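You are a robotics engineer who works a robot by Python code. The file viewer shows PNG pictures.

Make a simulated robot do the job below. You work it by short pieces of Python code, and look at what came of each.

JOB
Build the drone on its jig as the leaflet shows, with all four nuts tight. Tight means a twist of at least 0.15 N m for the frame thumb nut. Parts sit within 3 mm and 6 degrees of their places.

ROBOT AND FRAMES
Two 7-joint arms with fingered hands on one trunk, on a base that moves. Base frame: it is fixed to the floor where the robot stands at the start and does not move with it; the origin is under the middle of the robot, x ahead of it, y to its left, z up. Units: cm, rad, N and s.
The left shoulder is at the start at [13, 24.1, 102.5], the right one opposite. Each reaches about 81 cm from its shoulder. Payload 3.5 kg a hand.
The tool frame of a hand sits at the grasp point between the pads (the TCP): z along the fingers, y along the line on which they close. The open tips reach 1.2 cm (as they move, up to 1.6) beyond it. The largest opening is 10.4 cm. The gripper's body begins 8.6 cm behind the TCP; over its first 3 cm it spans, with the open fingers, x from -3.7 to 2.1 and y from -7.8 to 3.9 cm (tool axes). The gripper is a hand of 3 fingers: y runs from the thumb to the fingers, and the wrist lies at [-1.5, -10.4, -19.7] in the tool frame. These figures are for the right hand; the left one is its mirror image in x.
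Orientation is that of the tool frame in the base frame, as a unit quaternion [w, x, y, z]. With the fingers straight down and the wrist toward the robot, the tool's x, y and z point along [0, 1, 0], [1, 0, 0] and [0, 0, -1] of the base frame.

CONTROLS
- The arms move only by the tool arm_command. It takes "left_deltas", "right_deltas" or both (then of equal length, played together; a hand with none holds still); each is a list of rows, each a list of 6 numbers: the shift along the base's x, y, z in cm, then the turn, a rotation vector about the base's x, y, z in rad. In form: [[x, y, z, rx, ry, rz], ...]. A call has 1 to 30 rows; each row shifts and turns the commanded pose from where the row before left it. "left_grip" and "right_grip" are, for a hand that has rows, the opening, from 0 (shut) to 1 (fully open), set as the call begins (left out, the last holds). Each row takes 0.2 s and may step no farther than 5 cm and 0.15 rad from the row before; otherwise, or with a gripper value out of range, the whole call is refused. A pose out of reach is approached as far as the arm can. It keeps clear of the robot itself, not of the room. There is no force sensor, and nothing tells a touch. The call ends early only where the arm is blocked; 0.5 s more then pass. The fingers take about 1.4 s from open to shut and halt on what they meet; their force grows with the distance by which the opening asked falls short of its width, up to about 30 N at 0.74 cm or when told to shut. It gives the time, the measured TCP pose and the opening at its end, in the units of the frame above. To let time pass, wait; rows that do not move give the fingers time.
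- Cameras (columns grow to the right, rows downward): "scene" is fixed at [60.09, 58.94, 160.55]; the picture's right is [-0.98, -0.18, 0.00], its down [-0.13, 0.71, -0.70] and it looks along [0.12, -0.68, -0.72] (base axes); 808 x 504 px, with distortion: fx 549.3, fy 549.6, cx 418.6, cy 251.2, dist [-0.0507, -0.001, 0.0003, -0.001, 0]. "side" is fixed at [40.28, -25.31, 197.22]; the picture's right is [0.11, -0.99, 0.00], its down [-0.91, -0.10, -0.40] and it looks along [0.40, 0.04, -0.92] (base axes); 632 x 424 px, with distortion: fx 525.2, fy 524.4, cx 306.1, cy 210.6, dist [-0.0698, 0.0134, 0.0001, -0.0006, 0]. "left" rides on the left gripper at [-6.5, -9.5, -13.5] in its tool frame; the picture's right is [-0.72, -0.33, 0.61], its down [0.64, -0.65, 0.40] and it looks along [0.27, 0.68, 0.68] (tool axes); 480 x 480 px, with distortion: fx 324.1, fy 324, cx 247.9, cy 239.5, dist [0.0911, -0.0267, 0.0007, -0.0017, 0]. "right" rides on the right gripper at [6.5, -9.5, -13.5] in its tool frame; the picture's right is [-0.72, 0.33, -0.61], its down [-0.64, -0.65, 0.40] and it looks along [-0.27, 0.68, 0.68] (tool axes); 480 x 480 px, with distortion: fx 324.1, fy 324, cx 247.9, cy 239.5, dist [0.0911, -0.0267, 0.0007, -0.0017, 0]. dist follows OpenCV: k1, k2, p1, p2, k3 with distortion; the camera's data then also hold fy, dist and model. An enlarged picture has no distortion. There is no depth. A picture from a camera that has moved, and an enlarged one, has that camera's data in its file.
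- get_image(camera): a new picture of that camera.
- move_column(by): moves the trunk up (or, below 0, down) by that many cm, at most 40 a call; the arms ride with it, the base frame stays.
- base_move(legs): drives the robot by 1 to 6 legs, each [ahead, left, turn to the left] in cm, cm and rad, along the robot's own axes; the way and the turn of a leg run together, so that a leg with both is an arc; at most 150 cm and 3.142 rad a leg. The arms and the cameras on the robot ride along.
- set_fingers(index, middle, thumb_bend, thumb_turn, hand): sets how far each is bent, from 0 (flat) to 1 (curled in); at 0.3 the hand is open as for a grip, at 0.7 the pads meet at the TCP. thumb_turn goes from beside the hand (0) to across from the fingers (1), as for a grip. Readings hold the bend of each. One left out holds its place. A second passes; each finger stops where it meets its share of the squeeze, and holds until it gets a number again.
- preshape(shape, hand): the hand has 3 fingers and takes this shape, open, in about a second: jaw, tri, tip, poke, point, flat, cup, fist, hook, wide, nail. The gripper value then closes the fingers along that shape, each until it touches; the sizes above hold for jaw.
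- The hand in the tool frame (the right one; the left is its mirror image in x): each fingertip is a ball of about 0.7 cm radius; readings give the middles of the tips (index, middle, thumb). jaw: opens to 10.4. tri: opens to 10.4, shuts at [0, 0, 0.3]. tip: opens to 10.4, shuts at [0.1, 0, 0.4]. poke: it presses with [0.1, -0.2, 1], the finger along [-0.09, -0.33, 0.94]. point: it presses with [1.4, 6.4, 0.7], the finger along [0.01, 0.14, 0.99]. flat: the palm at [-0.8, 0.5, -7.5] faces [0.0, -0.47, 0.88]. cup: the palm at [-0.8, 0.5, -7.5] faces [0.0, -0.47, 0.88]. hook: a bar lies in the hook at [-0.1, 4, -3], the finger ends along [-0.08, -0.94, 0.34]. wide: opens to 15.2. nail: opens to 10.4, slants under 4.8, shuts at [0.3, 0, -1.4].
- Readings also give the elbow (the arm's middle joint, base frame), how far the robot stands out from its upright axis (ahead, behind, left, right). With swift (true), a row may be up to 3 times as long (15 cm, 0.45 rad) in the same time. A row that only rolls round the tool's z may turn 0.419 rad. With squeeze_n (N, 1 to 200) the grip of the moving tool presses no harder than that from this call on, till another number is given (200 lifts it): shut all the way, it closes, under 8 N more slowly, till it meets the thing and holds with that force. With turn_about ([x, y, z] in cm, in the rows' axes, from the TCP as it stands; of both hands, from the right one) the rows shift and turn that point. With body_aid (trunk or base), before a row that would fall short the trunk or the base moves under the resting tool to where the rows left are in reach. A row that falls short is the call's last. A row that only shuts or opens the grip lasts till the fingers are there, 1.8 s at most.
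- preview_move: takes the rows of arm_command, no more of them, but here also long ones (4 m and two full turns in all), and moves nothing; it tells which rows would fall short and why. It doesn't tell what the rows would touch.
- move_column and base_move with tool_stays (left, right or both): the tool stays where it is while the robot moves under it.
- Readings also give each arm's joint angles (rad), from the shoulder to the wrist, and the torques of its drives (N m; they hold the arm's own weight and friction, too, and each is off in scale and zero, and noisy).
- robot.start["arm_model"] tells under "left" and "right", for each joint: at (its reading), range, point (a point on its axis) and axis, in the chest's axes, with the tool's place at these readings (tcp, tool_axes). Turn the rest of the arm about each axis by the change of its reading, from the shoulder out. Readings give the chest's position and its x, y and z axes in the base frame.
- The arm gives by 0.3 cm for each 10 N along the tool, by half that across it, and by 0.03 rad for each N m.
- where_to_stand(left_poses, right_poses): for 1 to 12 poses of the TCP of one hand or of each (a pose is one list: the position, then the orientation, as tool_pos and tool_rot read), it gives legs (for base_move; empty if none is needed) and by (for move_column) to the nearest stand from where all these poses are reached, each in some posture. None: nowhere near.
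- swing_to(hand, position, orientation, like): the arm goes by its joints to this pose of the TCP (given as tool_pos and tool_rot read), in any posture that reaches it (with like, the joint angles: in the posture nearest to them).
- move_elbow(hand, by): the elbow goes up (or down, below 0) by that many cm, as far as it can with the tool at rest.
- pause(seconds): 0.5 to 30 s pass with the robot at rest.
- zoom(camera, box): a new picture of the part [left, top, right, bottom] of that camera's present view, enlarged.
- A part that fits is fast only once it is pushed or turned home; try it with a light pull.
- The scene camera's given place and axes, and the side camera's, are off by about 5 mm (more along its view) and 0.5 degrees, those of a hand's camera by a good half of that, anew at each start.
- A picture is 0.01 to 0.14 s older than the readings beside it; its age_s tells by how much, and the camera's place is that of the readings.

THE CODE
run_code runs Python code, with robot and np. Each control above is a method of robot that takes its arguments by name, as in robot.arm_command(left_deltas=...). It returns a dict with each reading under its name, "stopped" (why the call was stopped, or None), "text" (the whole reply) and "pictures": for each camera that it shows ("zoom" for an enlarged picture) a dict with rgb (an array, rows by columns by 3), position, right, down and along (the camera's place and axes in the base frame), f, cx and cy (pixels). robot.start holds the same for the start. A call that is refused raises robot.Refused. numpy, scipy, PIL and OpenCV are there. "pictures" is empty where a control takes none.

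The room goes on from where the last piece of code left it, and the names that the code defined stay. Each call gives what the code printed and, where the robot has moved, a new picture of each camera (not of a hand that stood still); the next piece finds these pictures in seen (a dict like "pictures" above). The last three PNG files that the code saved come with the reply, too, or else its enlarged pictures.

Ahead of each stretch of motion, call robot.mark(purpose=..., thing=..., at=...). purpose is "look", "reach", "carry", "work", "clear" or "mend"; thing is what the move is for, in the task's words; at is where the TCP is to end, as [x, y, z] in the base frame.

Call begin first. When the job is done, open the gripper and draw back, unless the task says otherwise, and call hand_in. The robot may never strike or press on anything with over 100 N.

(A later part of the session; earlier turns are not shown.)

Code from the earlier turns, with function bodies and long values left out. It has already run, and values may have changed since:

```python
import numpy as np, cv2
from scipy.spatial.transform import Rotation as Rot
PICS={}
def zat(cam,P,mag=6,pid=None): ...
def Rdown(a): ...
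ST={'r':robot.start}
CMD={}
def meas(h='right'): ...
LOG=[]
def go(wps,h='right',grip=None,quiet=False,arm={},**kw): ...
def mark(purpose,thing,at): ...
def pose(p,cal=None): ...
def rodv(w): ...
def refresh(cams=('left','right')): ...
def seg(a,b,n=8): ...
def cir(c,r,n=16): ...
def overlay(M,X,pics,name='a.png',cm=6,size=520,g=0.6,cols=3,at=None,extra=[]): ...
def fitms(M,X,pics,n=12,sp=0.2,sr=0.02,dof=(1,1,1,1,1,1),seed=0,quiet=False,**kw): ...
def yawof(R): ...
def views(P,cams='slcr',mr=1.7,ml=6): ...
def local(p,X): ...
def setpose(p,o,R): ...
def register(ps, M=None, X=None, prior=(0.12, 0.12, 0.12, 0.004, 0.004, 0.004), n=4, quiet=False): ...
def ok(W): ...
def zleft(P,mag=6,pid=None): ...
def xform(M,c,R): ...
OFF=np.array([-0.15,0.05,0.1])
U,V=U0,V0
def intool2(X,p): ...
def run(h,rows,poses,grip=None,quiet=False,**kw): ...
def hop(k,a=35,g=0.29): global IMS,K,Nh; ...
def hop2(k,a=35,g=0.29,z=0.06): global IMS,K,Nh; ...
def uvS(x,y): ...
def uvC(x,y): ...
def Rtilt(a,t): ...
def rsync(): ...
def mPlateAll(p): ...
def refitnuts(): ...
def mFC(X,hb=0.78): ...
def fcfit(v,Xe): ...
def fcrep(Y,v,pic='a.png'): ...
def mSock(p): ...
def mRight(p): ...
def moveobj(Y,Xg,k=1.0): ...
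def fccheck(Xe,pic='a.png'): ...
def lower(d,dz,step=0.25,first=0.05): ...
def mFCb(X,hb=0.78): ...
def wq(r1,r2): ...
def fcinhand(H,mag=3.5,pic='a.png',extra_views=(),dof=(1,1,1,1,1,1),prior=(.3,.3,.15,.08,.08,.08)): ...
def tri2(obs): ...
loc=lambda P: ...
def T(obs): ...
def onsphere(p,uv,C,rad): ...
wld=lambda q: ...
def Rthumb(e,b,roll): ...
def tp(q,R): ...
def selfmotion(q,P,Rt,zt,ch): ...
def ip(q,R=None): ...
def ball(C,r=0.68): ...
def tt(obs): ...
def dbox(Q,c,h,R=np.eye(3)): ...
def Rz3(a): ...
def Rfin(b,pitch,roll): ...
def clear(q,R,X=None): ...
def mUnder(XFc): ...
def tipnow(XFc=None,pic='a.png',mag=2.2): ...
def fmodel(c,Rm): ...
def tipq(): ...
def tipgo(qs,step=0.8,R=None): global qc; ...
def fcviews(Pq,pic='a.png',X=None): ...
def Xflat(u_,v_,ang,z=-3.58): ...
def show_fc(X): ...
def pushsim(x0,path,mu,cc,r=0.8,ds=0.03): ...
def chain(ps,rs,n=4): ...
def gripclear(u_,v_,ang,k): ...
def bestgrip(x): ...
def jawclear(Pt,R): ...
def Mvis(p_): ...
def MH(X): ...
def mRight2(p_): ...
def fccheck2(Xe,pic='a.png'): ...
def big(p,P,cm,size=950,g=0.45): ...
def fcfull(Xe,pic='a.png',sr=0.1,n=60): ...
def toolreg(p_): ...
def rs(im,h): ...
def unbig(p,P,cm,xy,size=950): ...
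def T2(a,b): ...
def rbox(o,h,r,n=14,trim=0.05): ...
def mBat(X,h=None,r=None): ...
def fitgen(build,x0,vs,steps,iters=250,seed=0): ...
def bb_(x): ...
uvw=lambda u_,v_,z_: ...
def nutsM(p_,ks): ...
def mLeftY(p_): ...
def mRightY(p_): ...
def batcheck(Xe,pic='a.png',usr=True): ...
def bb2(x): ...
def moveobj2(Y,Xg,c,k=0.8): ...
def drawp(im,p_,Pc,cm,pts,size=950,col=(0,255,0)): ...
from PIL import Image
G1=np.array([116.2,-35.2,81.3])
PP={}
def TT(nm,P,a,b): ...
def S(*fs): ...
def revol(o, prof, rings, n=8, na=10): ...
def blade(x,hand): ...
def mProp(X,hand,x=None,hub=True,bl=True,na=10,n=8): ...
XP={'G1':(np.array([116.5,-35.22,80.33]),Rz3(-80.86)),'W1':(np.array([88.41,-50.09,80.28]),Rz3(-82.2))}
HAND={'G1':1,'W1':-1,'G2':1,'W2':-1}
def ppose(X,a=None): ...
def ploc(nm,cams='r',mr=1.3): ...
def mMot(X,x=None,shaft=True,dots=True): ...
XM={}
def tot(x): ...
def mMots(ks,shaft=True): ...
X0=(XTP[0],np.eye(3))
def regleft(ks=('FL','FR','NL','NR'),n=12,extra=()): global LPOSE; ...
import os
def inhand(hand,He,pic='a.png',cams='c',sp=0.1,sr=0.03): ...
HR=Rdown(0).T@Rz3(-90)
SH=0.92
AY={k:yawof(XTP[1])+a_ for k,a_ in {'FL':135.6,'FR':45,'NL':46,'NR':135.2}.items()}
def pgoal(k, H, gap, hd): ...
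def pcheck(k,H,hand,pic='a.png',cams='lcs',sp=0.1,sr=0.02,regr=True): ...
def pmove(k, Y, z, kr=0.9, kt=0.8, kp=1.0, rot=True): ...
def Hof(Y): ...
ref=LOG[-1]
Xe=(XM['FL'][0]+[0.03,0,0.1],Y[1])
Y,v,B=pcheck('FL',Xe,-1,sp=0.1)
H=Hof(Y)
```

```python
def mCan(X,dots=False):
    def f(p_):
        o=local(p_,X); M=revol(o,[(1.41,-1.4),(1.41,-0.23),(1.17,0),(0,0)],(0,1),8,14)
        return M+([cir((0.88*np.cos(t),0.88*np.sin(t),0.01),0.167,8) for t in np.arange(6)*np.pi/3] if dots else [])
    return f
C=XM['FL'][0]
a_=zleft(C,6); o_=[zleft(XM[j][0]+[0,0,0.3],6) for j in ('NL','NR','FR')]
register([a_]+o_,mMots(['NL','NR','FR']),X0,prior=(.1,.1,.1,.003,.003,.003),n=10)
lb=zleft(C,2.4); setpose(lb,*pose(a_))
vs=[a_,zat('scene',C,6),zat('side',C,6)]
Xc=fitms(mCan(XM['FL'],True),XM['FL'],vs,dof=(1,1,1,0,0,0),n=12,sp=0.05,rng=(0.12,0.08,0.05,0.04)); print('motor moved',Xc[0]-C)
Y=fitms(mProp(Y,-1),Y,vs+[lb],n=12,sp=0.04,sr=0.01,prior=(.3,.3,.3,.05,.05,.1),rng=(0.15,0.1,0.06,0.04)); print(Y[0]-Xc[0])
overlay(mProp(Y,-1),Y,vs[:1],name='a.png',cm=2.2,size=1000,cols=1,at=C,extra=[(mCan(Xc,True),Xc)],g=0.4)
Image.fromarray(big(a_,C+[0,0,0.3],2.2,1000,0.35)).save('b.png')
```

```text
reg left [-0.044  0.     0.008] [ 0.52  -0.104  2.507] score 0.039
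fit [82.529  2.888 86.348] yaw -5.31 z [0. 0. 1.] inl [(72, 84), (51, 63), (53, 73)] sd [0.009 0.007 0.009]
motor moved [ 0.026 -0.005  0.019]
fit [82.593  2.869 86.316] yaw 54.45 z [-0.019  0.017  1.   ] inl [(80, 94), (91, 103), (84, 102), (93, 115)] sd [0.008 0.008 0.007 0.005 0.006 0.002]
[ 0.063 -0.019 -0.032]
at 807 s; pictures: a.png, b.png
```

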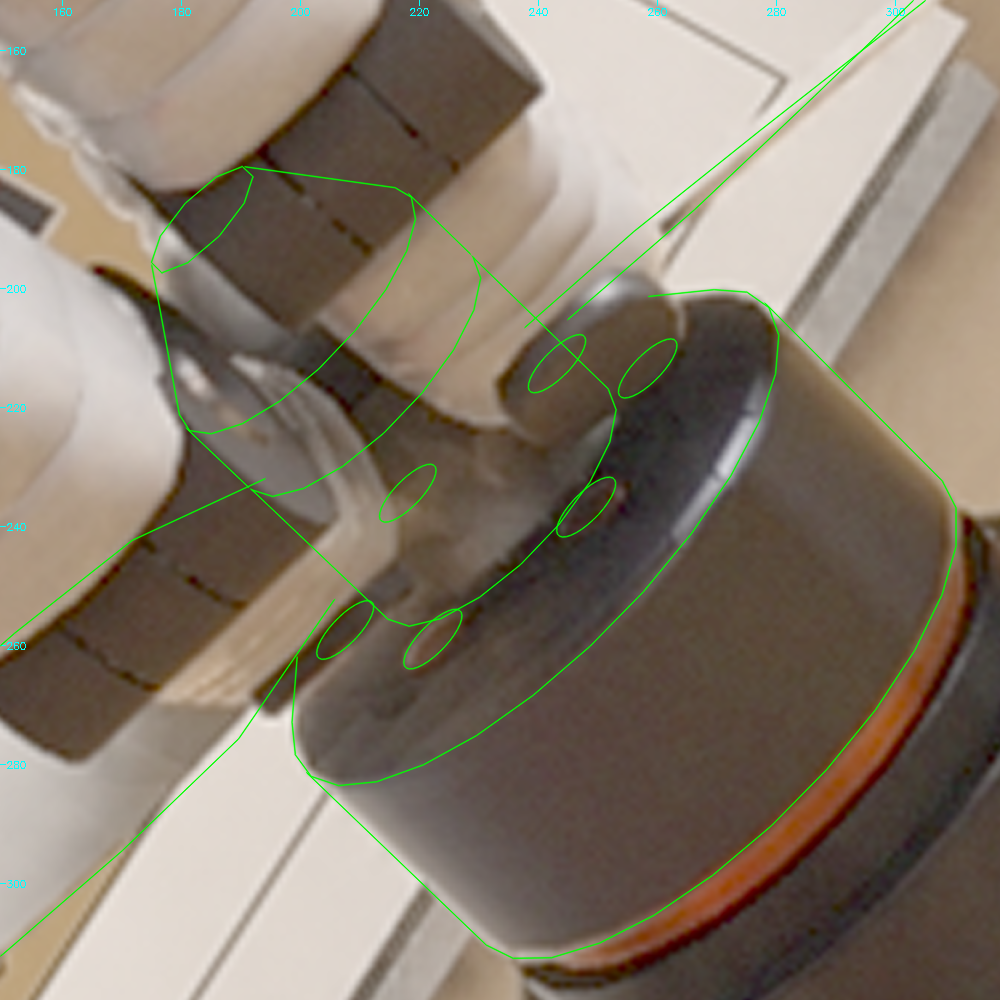

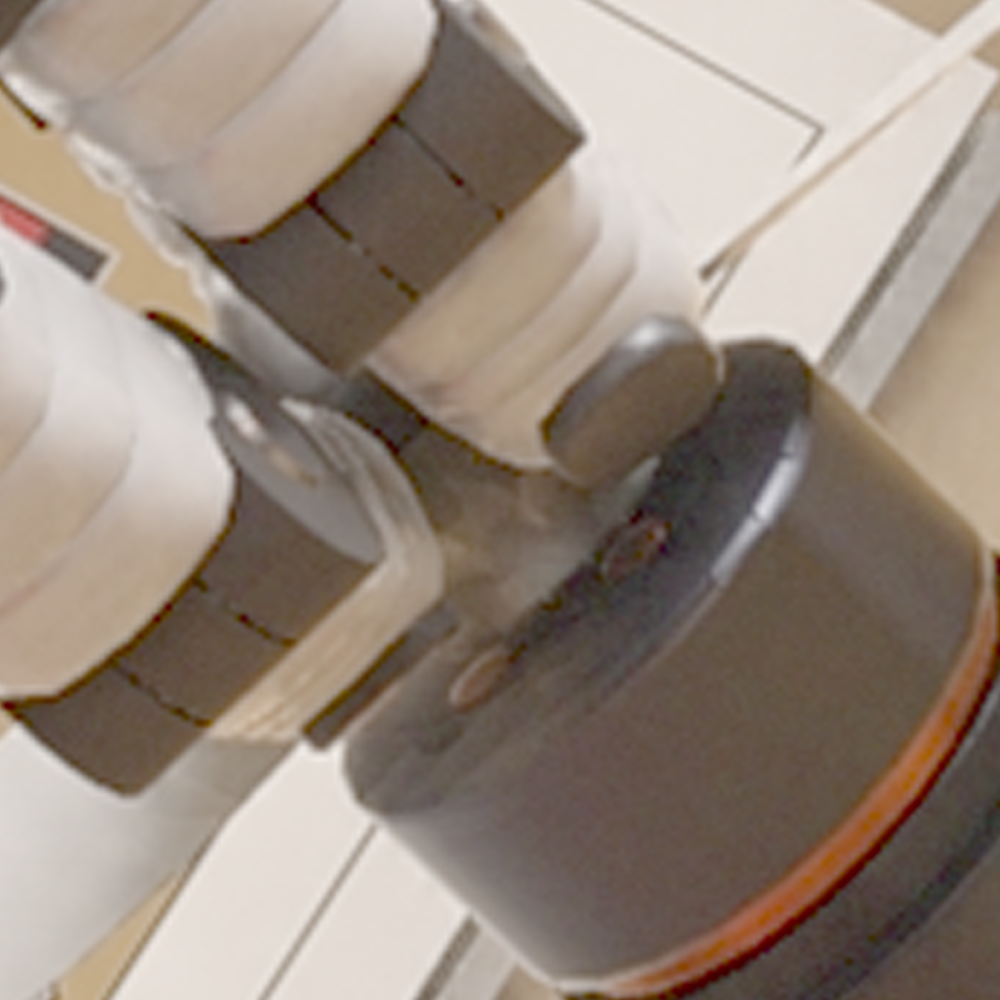

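```python
def pstate(k,hand,Y,pic='a.png',cams='cs',sp=0.06):
    refresh(); C=XM[k][0]; ot=[j for j in XM if j!=k and j not in PLACED]
    a_=zleft(C,6); o_=[zleft(XM[j][0]+[0,0,0.3],6) for j in XM if j!=k]
    def MM(p_):
        M=[]
        for j in XM:
            if j!=k: M+=xform((mCan(XM[j],True) if j in PLACED else mMot(XM[j]))(p_),XM[j][0]-X0[0],XM[j][1])
        return M
    register([a_]+o_,MM,X0,prior=(.08,.08,.08,.002,.002,.002),n=10)
    lb=zleft(C,2.4); setpose(lb,*pose(a_)); vs=[a_]+views(C,cams)
    Xc=fitms(mCan(XM[k],True),XM[k],vs,dof=(1,1,1,0,0,0),n=16,sp=0.08,rng=(0.12,0.08,0.05,0.04),quiet=True); print('motor moved',Xc[0]-C)
    Y=fitms(mProp(Y,hand),Y,vs+[lb],n=20,sp=sp,sr=0.015,prior=(.3,.3,.3,.05,.05,.1),rng=(0.15,0.1,0.06,0.04))
    print('hub - can',Y[0]-Xc[0],'tilt',np.degrees(Y[1][:2,2]),'yaw err',(yawof(Y[1])-AY[k]+90)%180-90)
    if pic: overlay(mProp(Y,hand),Y,vs,name=pic,cm=2.6,size=660,at=C+[0,0,0.5],extra=[(mCan(Xc,True),Xc)],g=0.45)
    return Y,Xc
PLACED=set()
lower((-0.03,0.02),0.25,step=0.25,first=0.12)
print(wq(LOG[-1],ref))
Y,Xc=pstate('FL',-1,Y)
```

```text
t 808.0 right [82.19  2.53 87.81] a 147.9 z [-0.046 -0.016 -0.999] w 0.77 | meas-cmd [-0.11  -0.031  0.416] [ 3.08  -1.527 -2.294] | elbow [80.51, -26.39, 106.16] q [2.044, 0.398, -1.71, 1.08, 2.407, -1.478, -1.391] 
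t 808.0 force on hand (tool) [ 0.5 -0.3 -8. ] Tz -0.07 +- 0.08 res [-1.3  1.1  1.3  0.2  0.1  0.1 -0.1] dtau [-4.28  0.05 -1.78  0.59 -0.75  0.06 -0.16] tips [[0.56, 0.83, 0.28], [-1.08, 0.85, 0.34], [0.01, -1.04, 0.22]]
reg left [-0.05  -0.005  0.   ] [ 0.552 -0.104  2.518] score 0.039
motor moved [ 0.044 -0.008  0.012]
fit [82.596  2.88  86.313] yaw 54.47 z [-0.02   0.017  1.   ] inl [(82, 88), (91, 102), (83, 104), (82, 112)] sd [0.008 0.008 0.007 0.005 0.006 0.002]
hub - can [ 0.05  -0.006 -0.028] tilt [-1.161  0.972] yaw err 0.5224240117107968
at 808 s; pictures: scene, side, a.png
```

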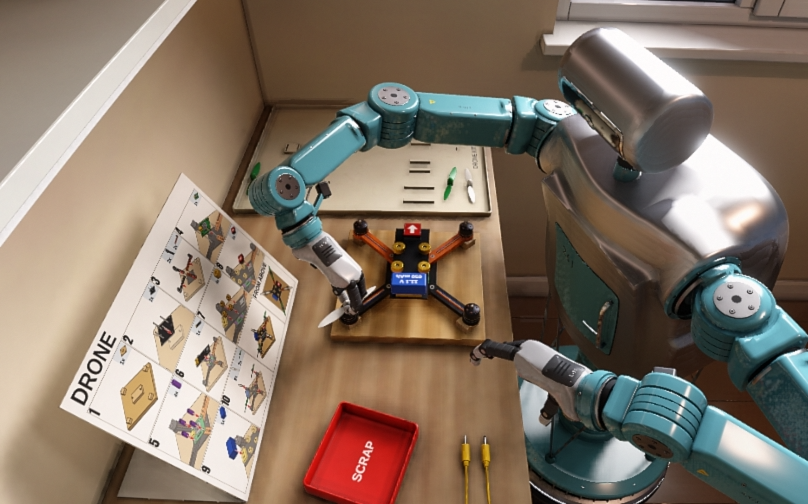

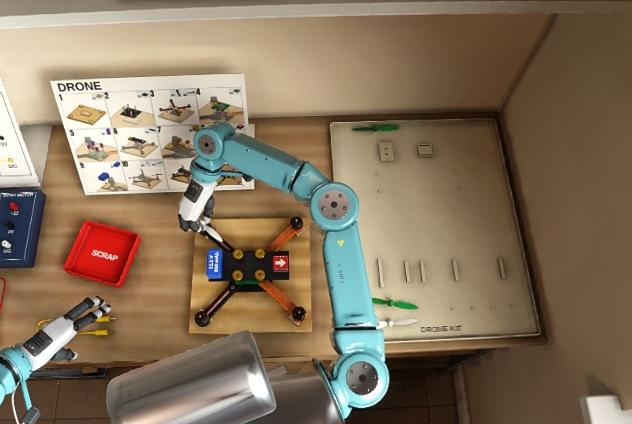

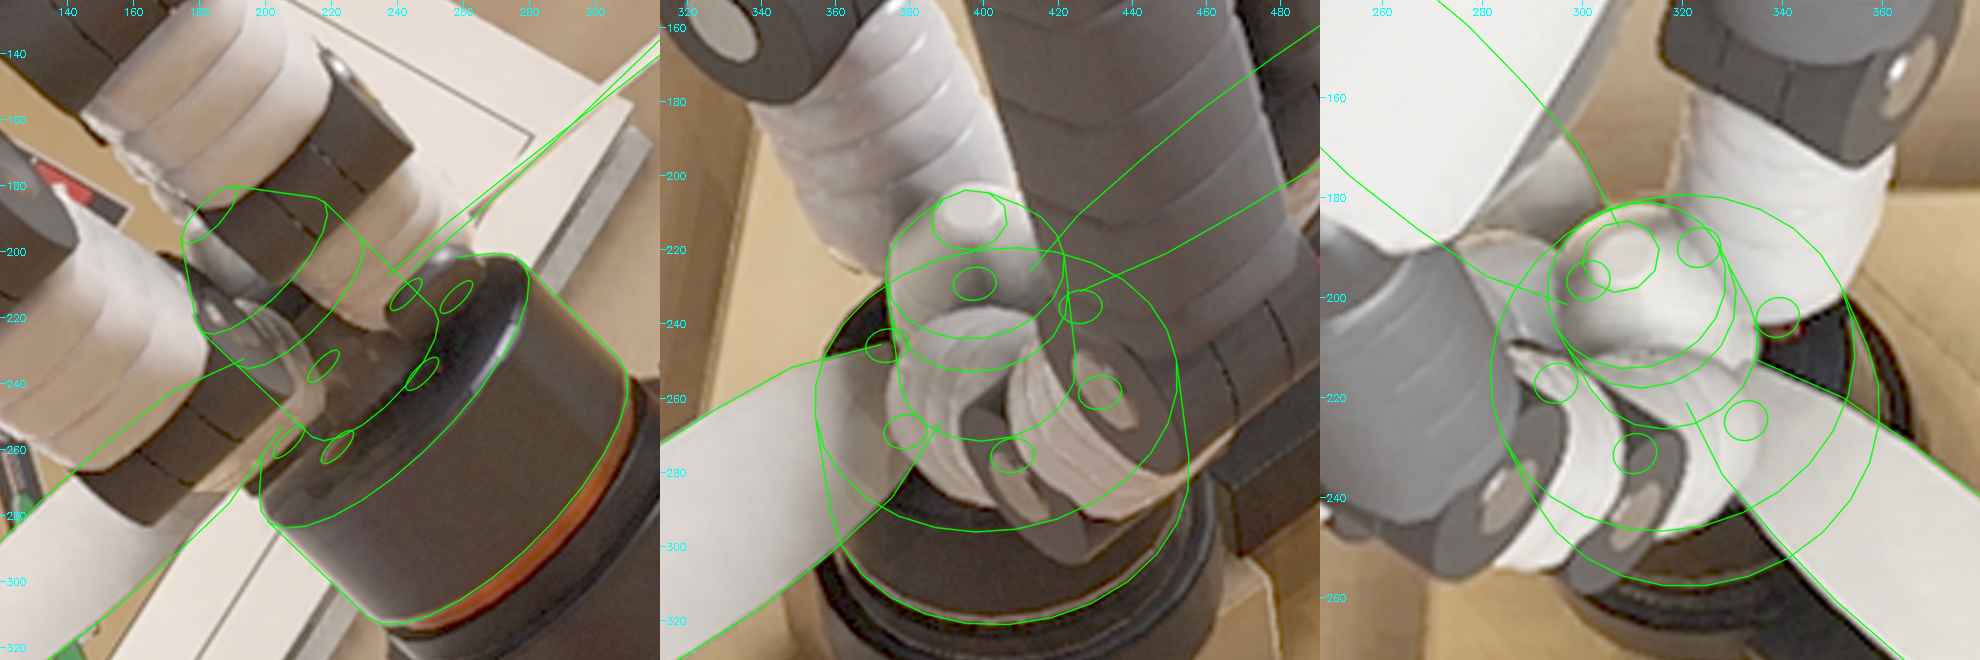

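```python
P,Rc=CMD['right']; tg=(U+V)/np.sqrt(2)
rows=[[0,0,0.35,0,0,0],[0.2*tg[0],0.2*tg[1],0.15,0,0,0],[0,0,0.18,0,0,0]]; poses=[(P,Rc)]
for r_ in rows: poses.append((poses[-1][0]+r_[:3],Rc))
run('right',rows,poses)
print(wq(LOG[-1],ref))
Y,Xc=pstate('FL',-1,(Y[0]+[0,0,0.12],Y[1]),sp=0.12)
print(Hof(Y)[0])
```

```text
t 809.1 right [82.42  2.42 88.02] a 148.0 z [-0.044 -0.02  -0.999] w 0.7 | meas-cmd [-0.041 -0.022 -0.054] [-0.359 -3.422  0.526] | elbow [80.44, -26.36, 106.51] q [2.047, 0.398, -1.705, 1.073, 2.405, -1.491, -1.391] 
t 809.1 force on hand (tool) [0.4 0.6 1.8] Tz -0.05 +- 0.08 res [-0.1 -0.3 -0.  -0.4  0.1 -0.1 -0. ] dtau [ 0.82  0.1   0.49 -0.37  0.07  0.02 -0.04] tips [[0.59, 0.84, 0.46], [-1.15, 0.91, 0.42], [0.01, -1.04, 0.22]]
reg left [-0.035  0.005  0.002] [ 0.109 -0.075  8.101] score 0.039
motor moved [ 0.142 -0.07  -0.016]
fit [82.667  2.783 86.342] yaw 53.45 z [0.006 0.023 1.   ] inl [(62, 78), (92, 110), (76, 97), (81, 109)] sd [0.008 0.008 0.008 0.006 0.007 0.003]
hub - can [ 0.022 -0.04   0.028] tilt [0.328 1.336] yaw err -0.4943701590316891
[-0.465  0.094  1.564]
at 809 s; pictures: scene, side, a.png
```

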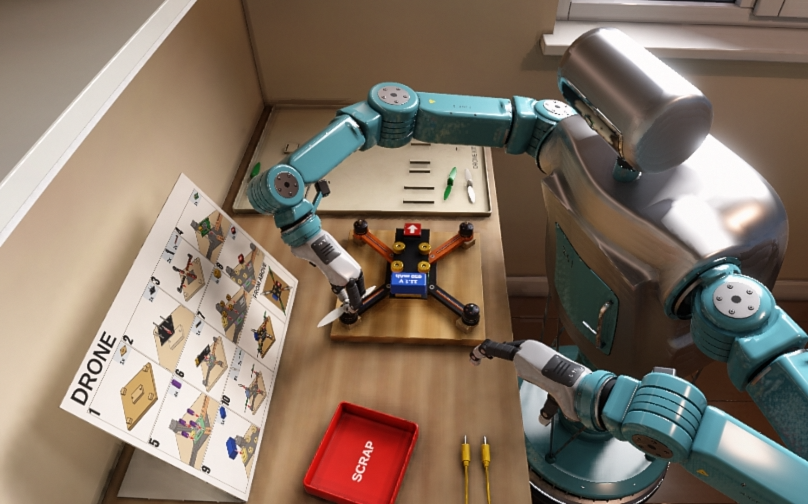

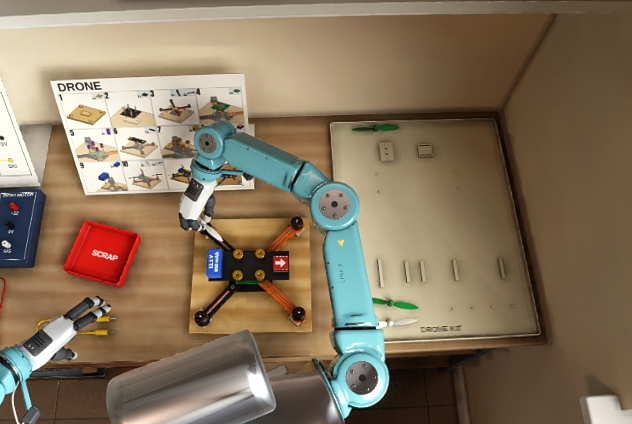

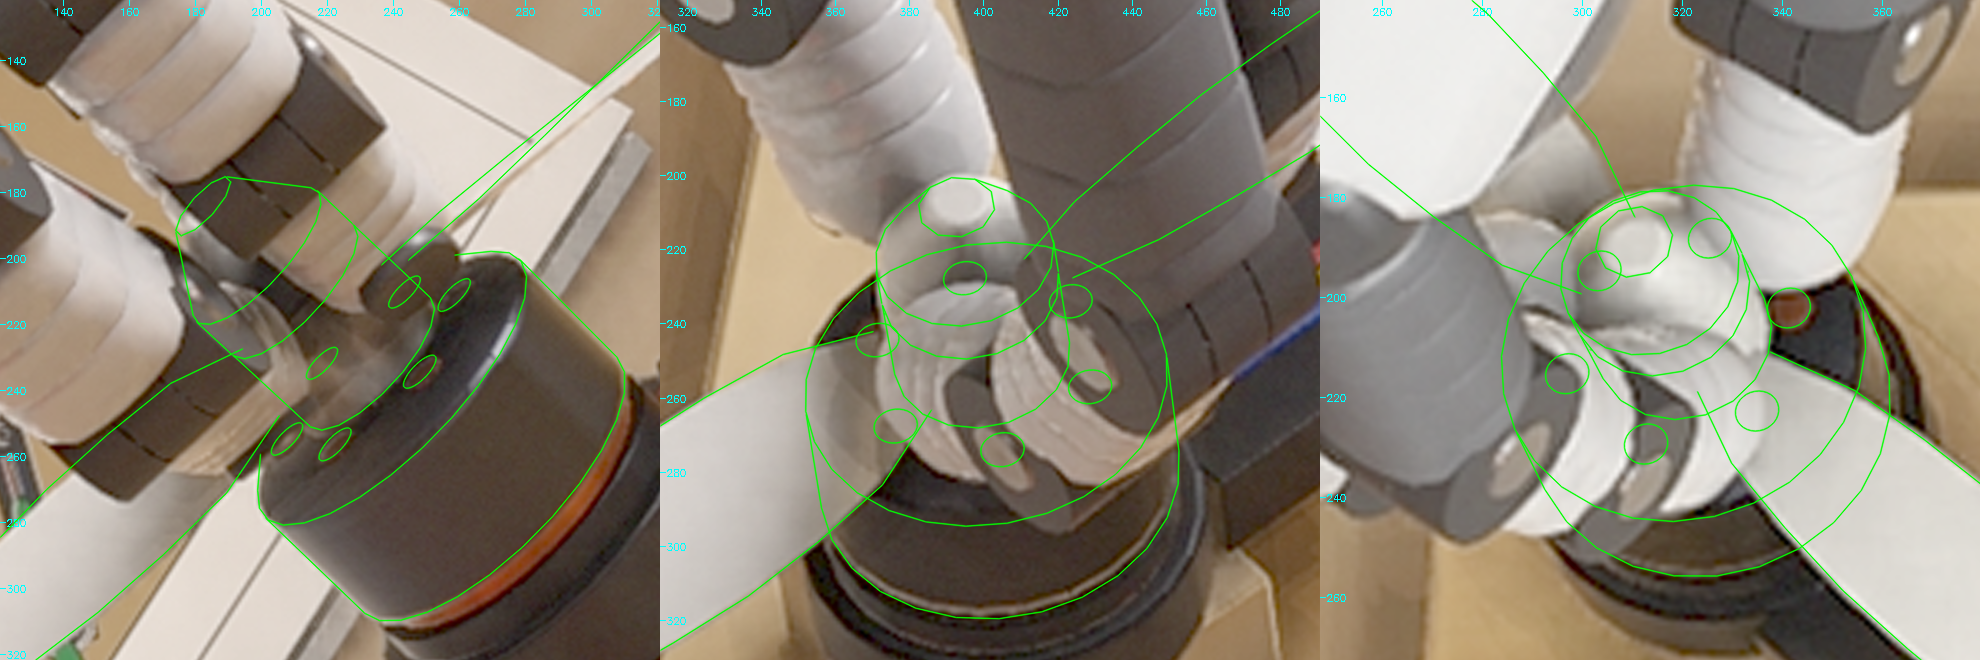

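```python
P,Rc=CMD['right']
run('right',[[0,0,0.25,0,0,0]],[(P,Rc),(P+[0,0,0.25],Rc)])
print(wq(LOG[-1],ref))
Y,Xc=pstate('FL',-1,(Y[0]+[0,0,0.1],Y[1]),sp=0.12)
print(Hof(Y)[0])
```

```text
t 809.8 right [82.45  2.43 88.26] a 148.0 z [-0.044 -0.02  -0.999] w 0.53 | meas-cmd [-0.011 -0.012 -0.064] [-0.359 -3.422  0.526] | elbow [80.09, -26.3, 106.79] q [2.051, 0.396, -1.702, 1.072, 2.405, -1.494, -1.388] 
t 809.8 force on hand (tool) [0.4 0.5 1.4] Tz -0.08 +- 0.08 res [-0.4 -0.4 -0.  -0.9  0.3 -0.2 -0.1] dtau [ 0.48 -0.05  0.39 -0.45  0.1  -0.02 -0.07] tips [[0.59, 0.84, 0.46], [-1.12, 0.92, 0.33], [-0.1, -1.16, 0.36]]
reg left [-0.033  0.01  -0.012] [0.03  0.214 8.275] score 0.039
motor moved [ 0.161 -0.079 -0.028]
fit [82.692  2.786 86.316] yaw 53.10 z [0.016 0.024 1.   ] inl [(65, 81), (88, 108), (62, 80), (94, 116)] sd [0.009 0.009 0.008 0.006 0.007 0.003]
hub - can [ 0.028 -0.029  0.015] tilt [0.933 1.38 ] yaw err -0.8474161080686997
[-0.466  0.088  1.83 ]
at 810 s; pictures: scene, side, a.png
```

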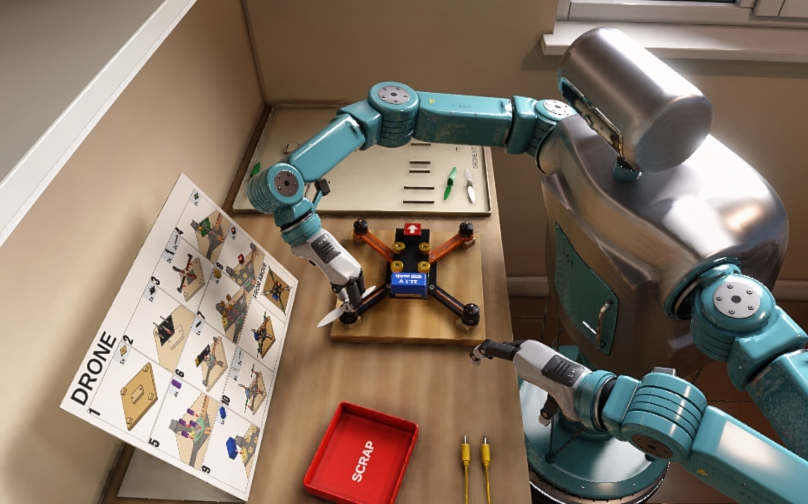

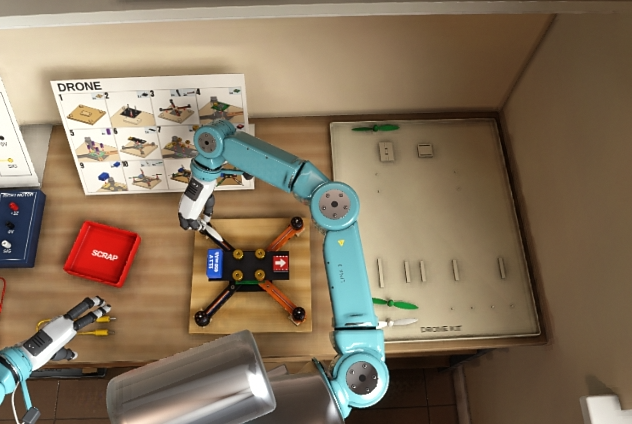

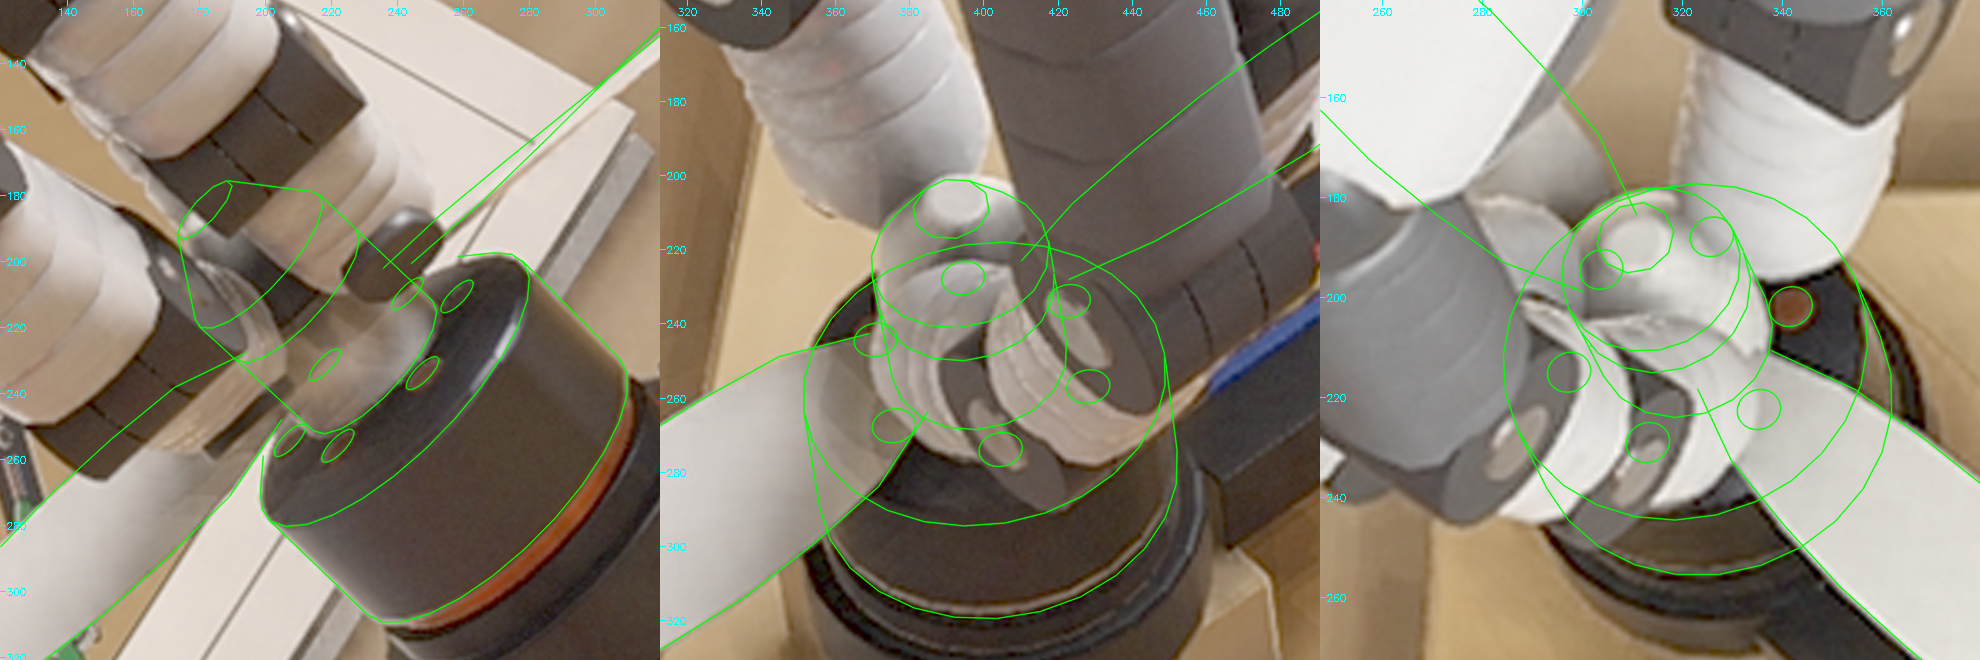

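```python
PLACED.add('FL'); YP={'FL':Y}
def gridpic(p,P0,R,x,ys,zs,cm,at,size=900):
    M=[seg((x,y_,zs[0]),(x,y_,zs[-1]),2) for y_ in ys]+[seg((x,ys[0],z_),(x,ys[-1],z_),2) for z_ in zs]
    overlay(M,(P0,R),[p],name='c.png',cm=cm,size=size,cols=1,at=at); return np.array(Image.open('c.png').resize((size,size)))
P0=np.array([88.06,-49.81,81.87])-OFF; R0=Rdown(7.5)
a1=gridpic(PICS['c_W1open'],P0,R0,-1.1,[0,2,4,5,6],[-8,-6,-4,-2,0.36],6,P0+[2,0,3])
a2=gridpic(PICS['c_W1grip'],P0,R0,-1.1,[0,2,4,5,6],[-8,-6,-4,-2,0.36],6,P0+[2,0,3])
Image.fromarray(np.concatenate([a1,a2],1)).save('a.png')
# lines along u at given (v,z)
G=XP['G1'][0]; s,c=PP['G1']; Rw=np.c_[U,V,[0,0,1]]; O=uvw(52,0,0)
M=[seg((-9,111.6,81.5),(9,111.6,81.5),2),seg((-9,112.0,81.5),(9,112.0,81.5),2),seg((-9,115.2,79.87),(9,115.2,79.87),2),seg((-9,111.6,80.33),(9,111.6,80.33),2)]
overlay(M,(O,Rw),[s,c],name='b.png',cm=6.5,size=950,cols=2,at=G+[0.5,0,1])
print(T([(s,unbig(s,G1,8,(443,585),800)),(c,unbig(c,G1,8,(623,398),800))]))
Q=T([(s,unbig(s,G1,8,(443,585),800)),(c,unbig(c,G1,8,(623,398),800))]); print(U@Q,V@Q)
os.remove('c.png')
```

```text
[112.226 -36.298  81.054]
52.48753412269646 105.62773026992713
at 810 s; pictures: a.png, b.png
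```

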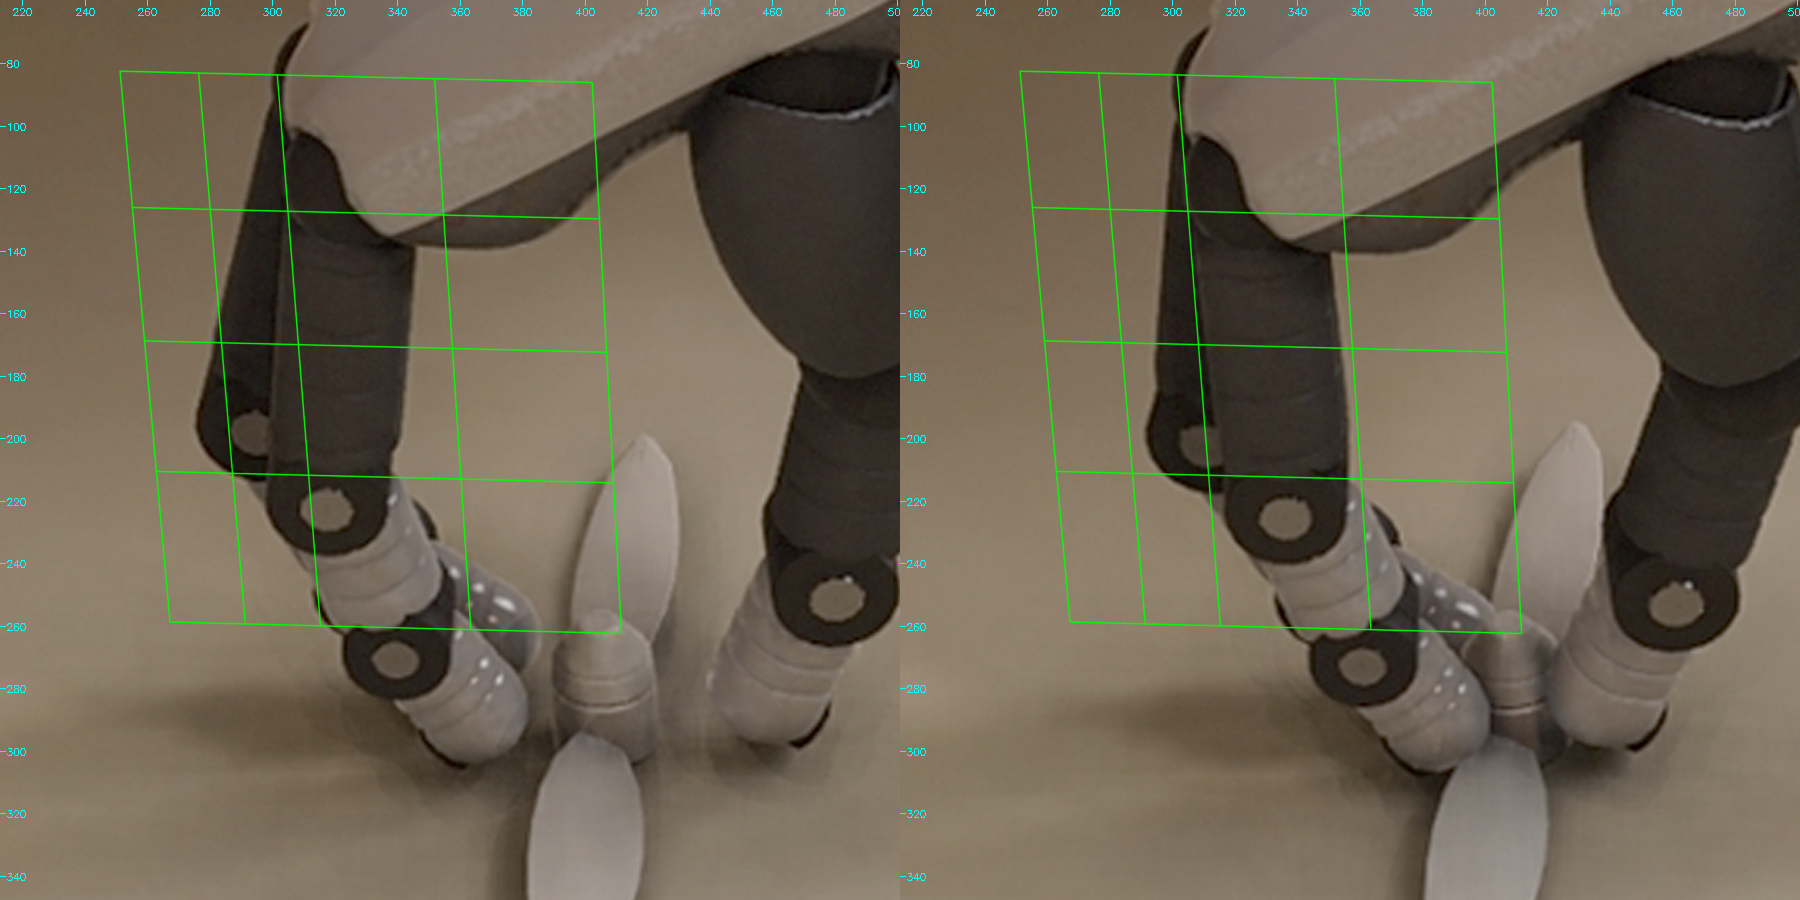

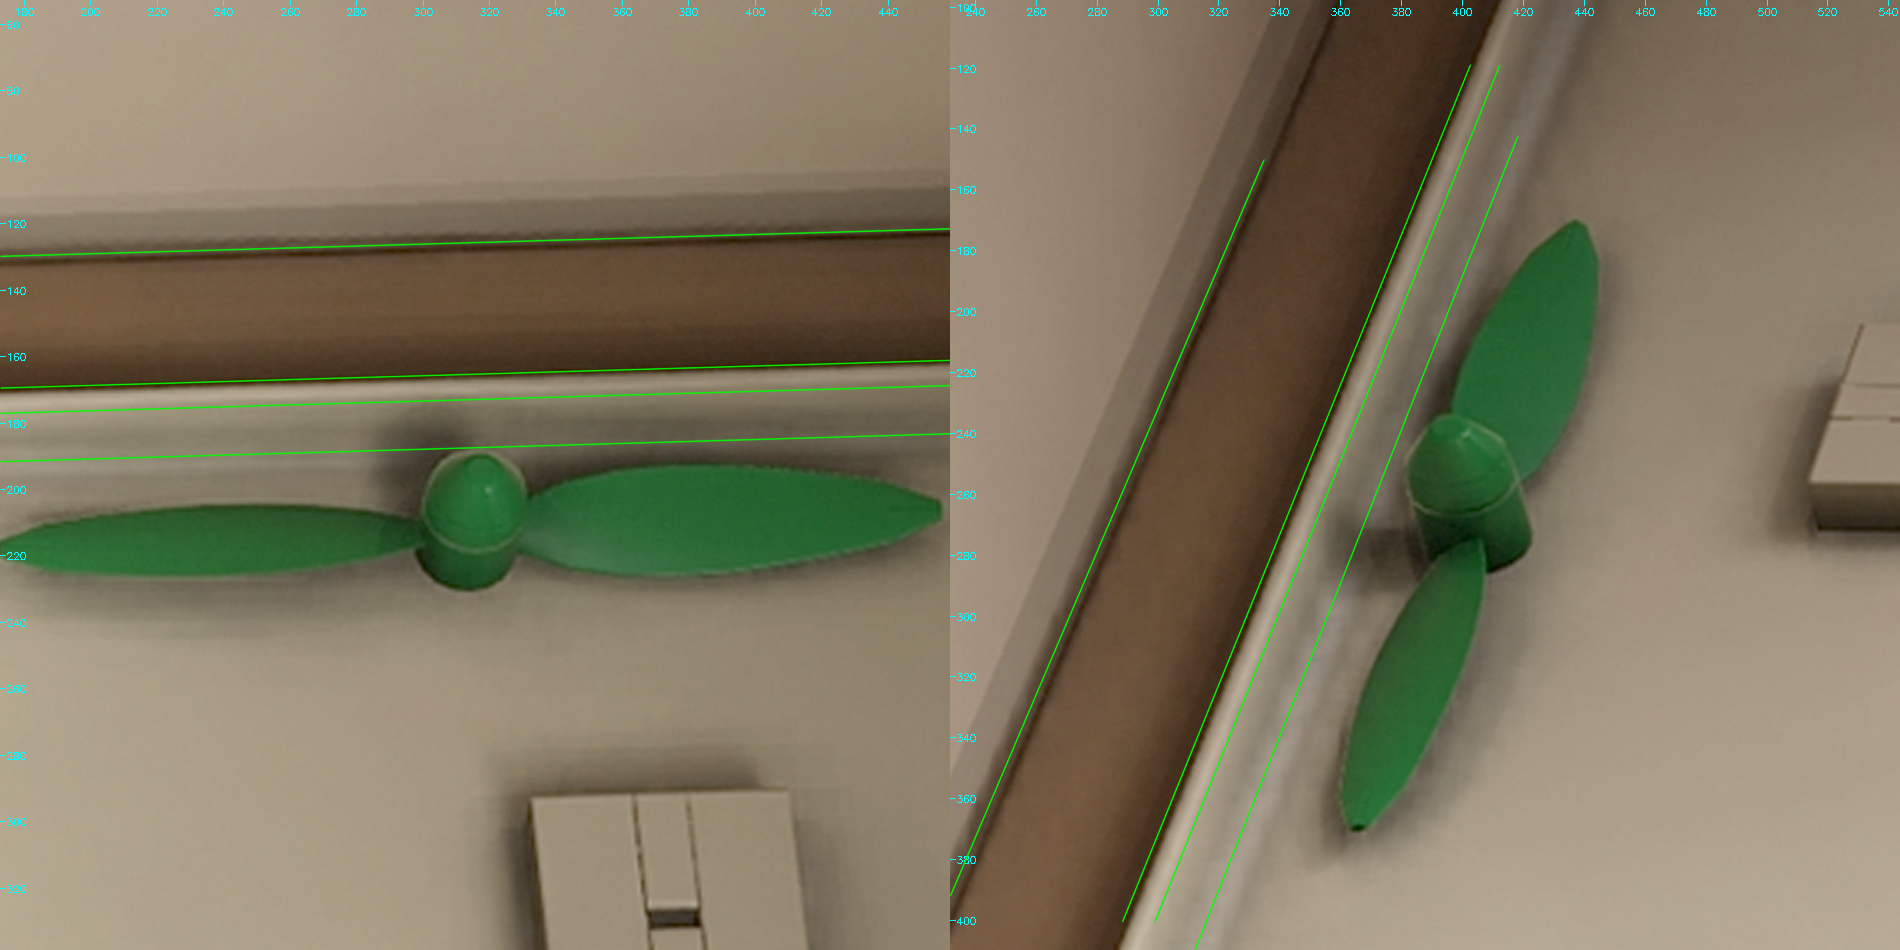

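```python
P,Rc=CMD['right']; mark('clear','white propeller',P+[0,0,3.5])
run('right',[[0,0,0.05,0,0,0],[0,0,0.6,0,0,0]],[(P,Rc),(P+[0,0,.05],Rc),(P+[0,0,.65],Rc)],0.155,quiet=True,squeeze_n=12)
Rg=Rdown(yawof(XP['G1'][1])+90); Ph=XP['G1'][0]+OFF-Rg@np.array([-0.22,0.6,0.36+3.2])
mark('reach','green propeller',Ph-[0,0,2.1]-1.0*V)
W=[(P+[0,0,4.5],None),(uvw(27,87,94),Rdown(95)),(uvw(46,100,91),Rdown(28)),(Ph-2.0*V+[0,0,2.2],Rg),(Ph,Rg)]
if ok(W): go(W,blend=3.0)
print(ST['r']['right_fingertips'])
refresh(); Xn,p=ploc('G1')
```

```text
23 rows: every row is in reach
elbow min z 99 max u 62 end [ 79. -45.  99.] min margins [0.91 0.79 0.94 0.86 0.49 0.41 1.65] q end [ 1.61  1.02 -0.97  0.91  1.1  -1.14  0.21]
t 816.4 right [115.57 -35.05  83.97] a 9.5 z [ 0.004  0.002 -1.   ] w 1.6 | meas-cmd [-0.111  0.006 -0.05 ] [ 1.755 -4.115  2.972] | elbow [78.7, -45.81, 105.84] q [2.14, 1.037, -2.032, 0.904, 1.662, -0.834, 0.267] 
[[0.61, 1.49, 0.39], [-1.07, 1.46, 0.4], [0.05, -1.59, 0.37]]
fit [116.339 -35.226  80.367] yaw -80.96 z [0. 0. 1.] inl [(88, 101)] sd [0.051 0.021 0.076 0.005]
in tool [-0.143  0.507  3.569] shift [-0.12  -0.     0.008] yaw -0.2789325005236236
at 816 s; pictures: scene, right, side, a.png
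```

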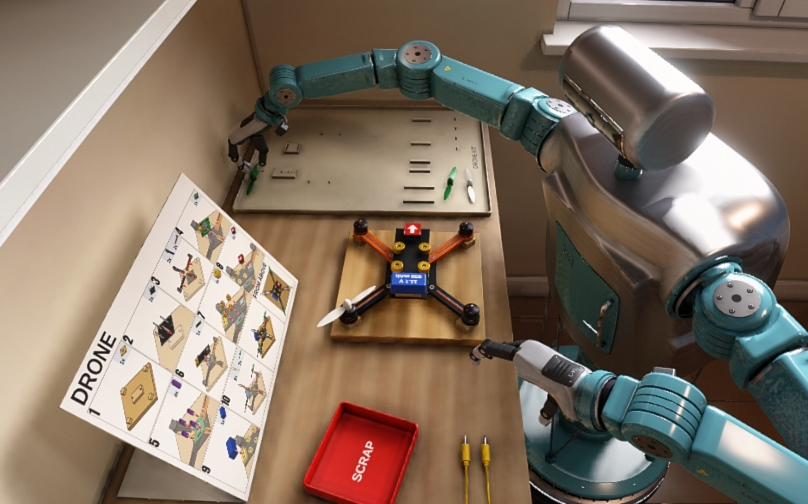

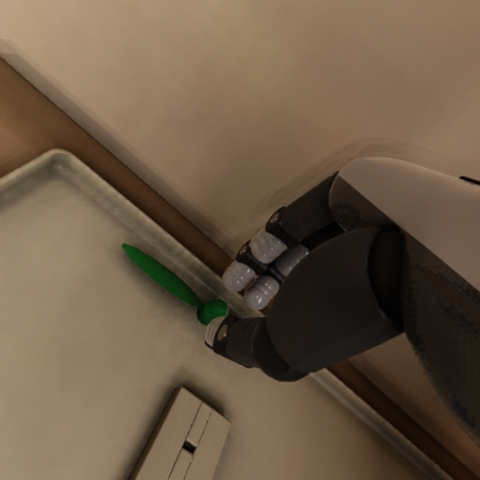

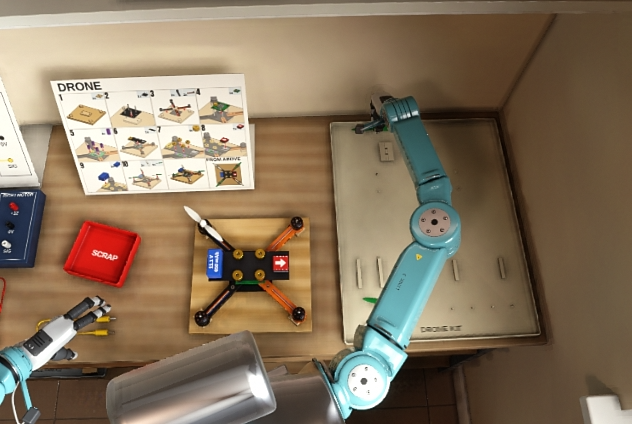

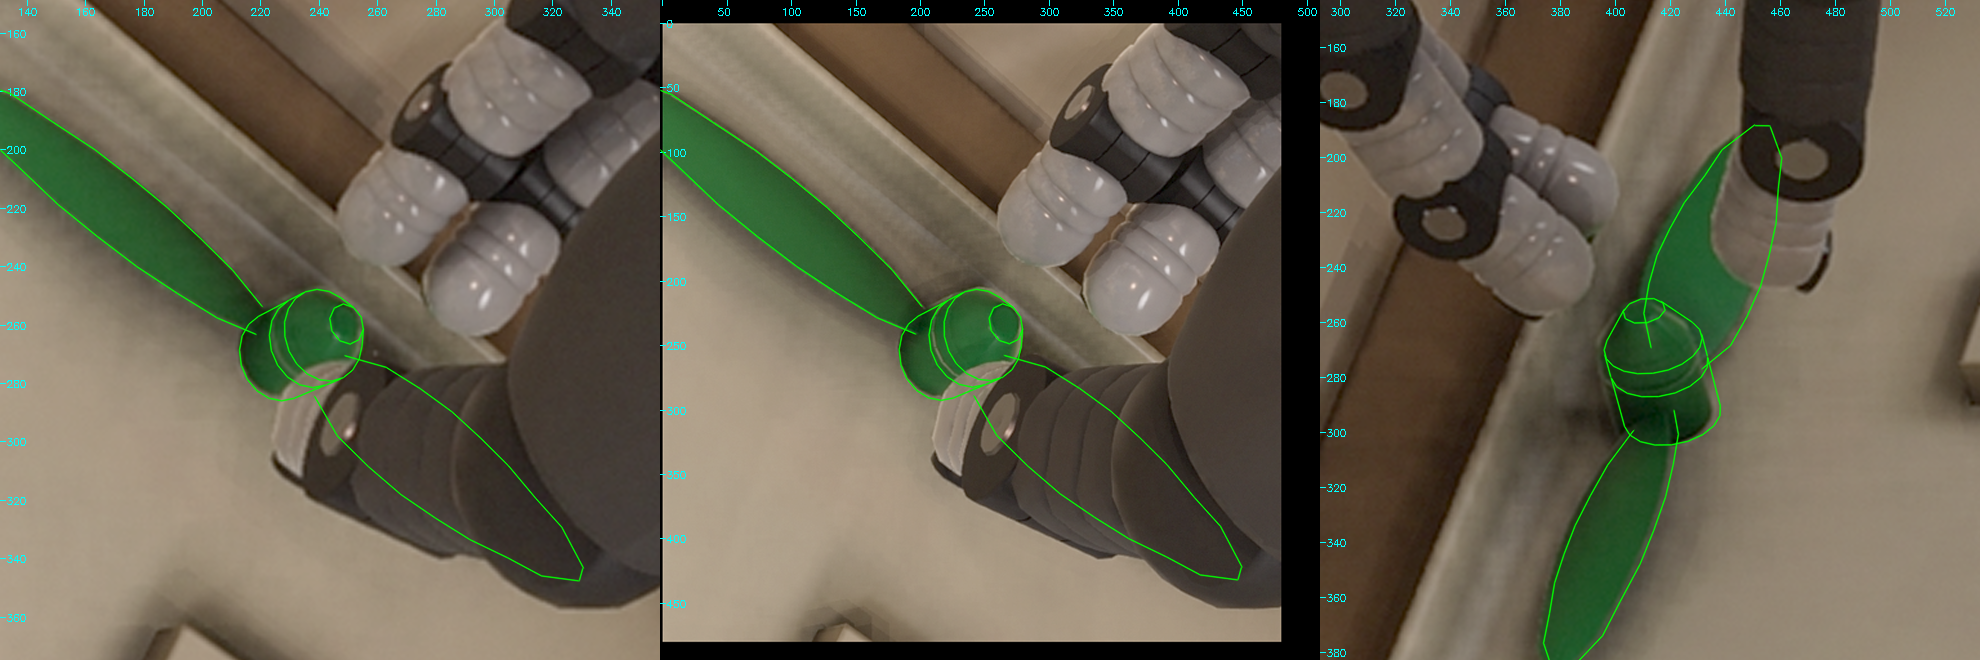

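```python
P,Rc=CMD['right']; h=intool2(Xn,p)[0]; xh,yh=Rc[:,0],Rc[:,1]
P1=P+xh*(h[0]+0.22)+yh*(h[1]-0.53)-[0,0,h[2]-0.38-1.85]
go([(P1,None),(P1-0.7*yh-[0,0,0.15],None)],step=0.7,blend=0.15)
def pfix(nm,Xe,cams='c',pic='a.png',sp=0.12,dof=(1,1,1,1,1,1)):
    refresh(); p=zat('right',Xe[0]+[0,0,0.8],1.3); q=zat('right',Xe[0]+[0,0,0.8],3.2); hand=HAND[nm]
    Xn=fitms(mProp(Xe,hand),Xe,[p,q],n=30,sp=sp,sr=0.04,dof=dof,prior=(.4,.4,.1,.15,.15,.15),rng=(0.15,0.1,0.06,0.04))
    h=intool2(Xn,p); print('in tool',h[0],'moved u,v',U@(Xn[0]-OFF-XP[nm][0]),V@(Xn[0]-OFF-XP[nm][0]),'tilt',np.degrees(Xn[1][:2,2]),'turn',np.degrees(Rot.from_matrix(h[1]@HR.T).as_rotvec()))
    overlay(mProp(Xn,hand),Xn,[p,q]+views(Xn[0]+[0,0,1.5],cams),name=pic,cm=4,size=660,at=Xn[0]+[0,0,1.0]); return Xn,p
Xn,p=pfix('G1',(Xn[0]-0.55*yh,Xn[1]))
```

```text
t 817.9 right [114.86 -35.29  82.58] a 9.4 z [ 0.005  0.003 -1.   ] w 1.64 | meas-cmd [-0.095 -0.193  0.049] [ 3.278 -5.406  1.447] | elbow [78.36, -46.42, 105.51] q [2.128, 1.07, -2.04, 0.972, 1.62, -0.801, 0.321] 
fit [115.867 -35.418  80.29 ] yaw -79.40 z [ 0.003 -0.024  1.   ] inl [(99, 104), (73, 86)] sd [0.045 0.021 0.06  0.014 0.01  0.009]
in tool [-0.304  0.762  2.271] moved u,v 0.17403807800520696 -0.4726163237248895 tilt [ 0.196 -1.388] turn [ 0.245  1.309 -1.351]
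at 818 s; pictures: scene, right, side, a.png
```

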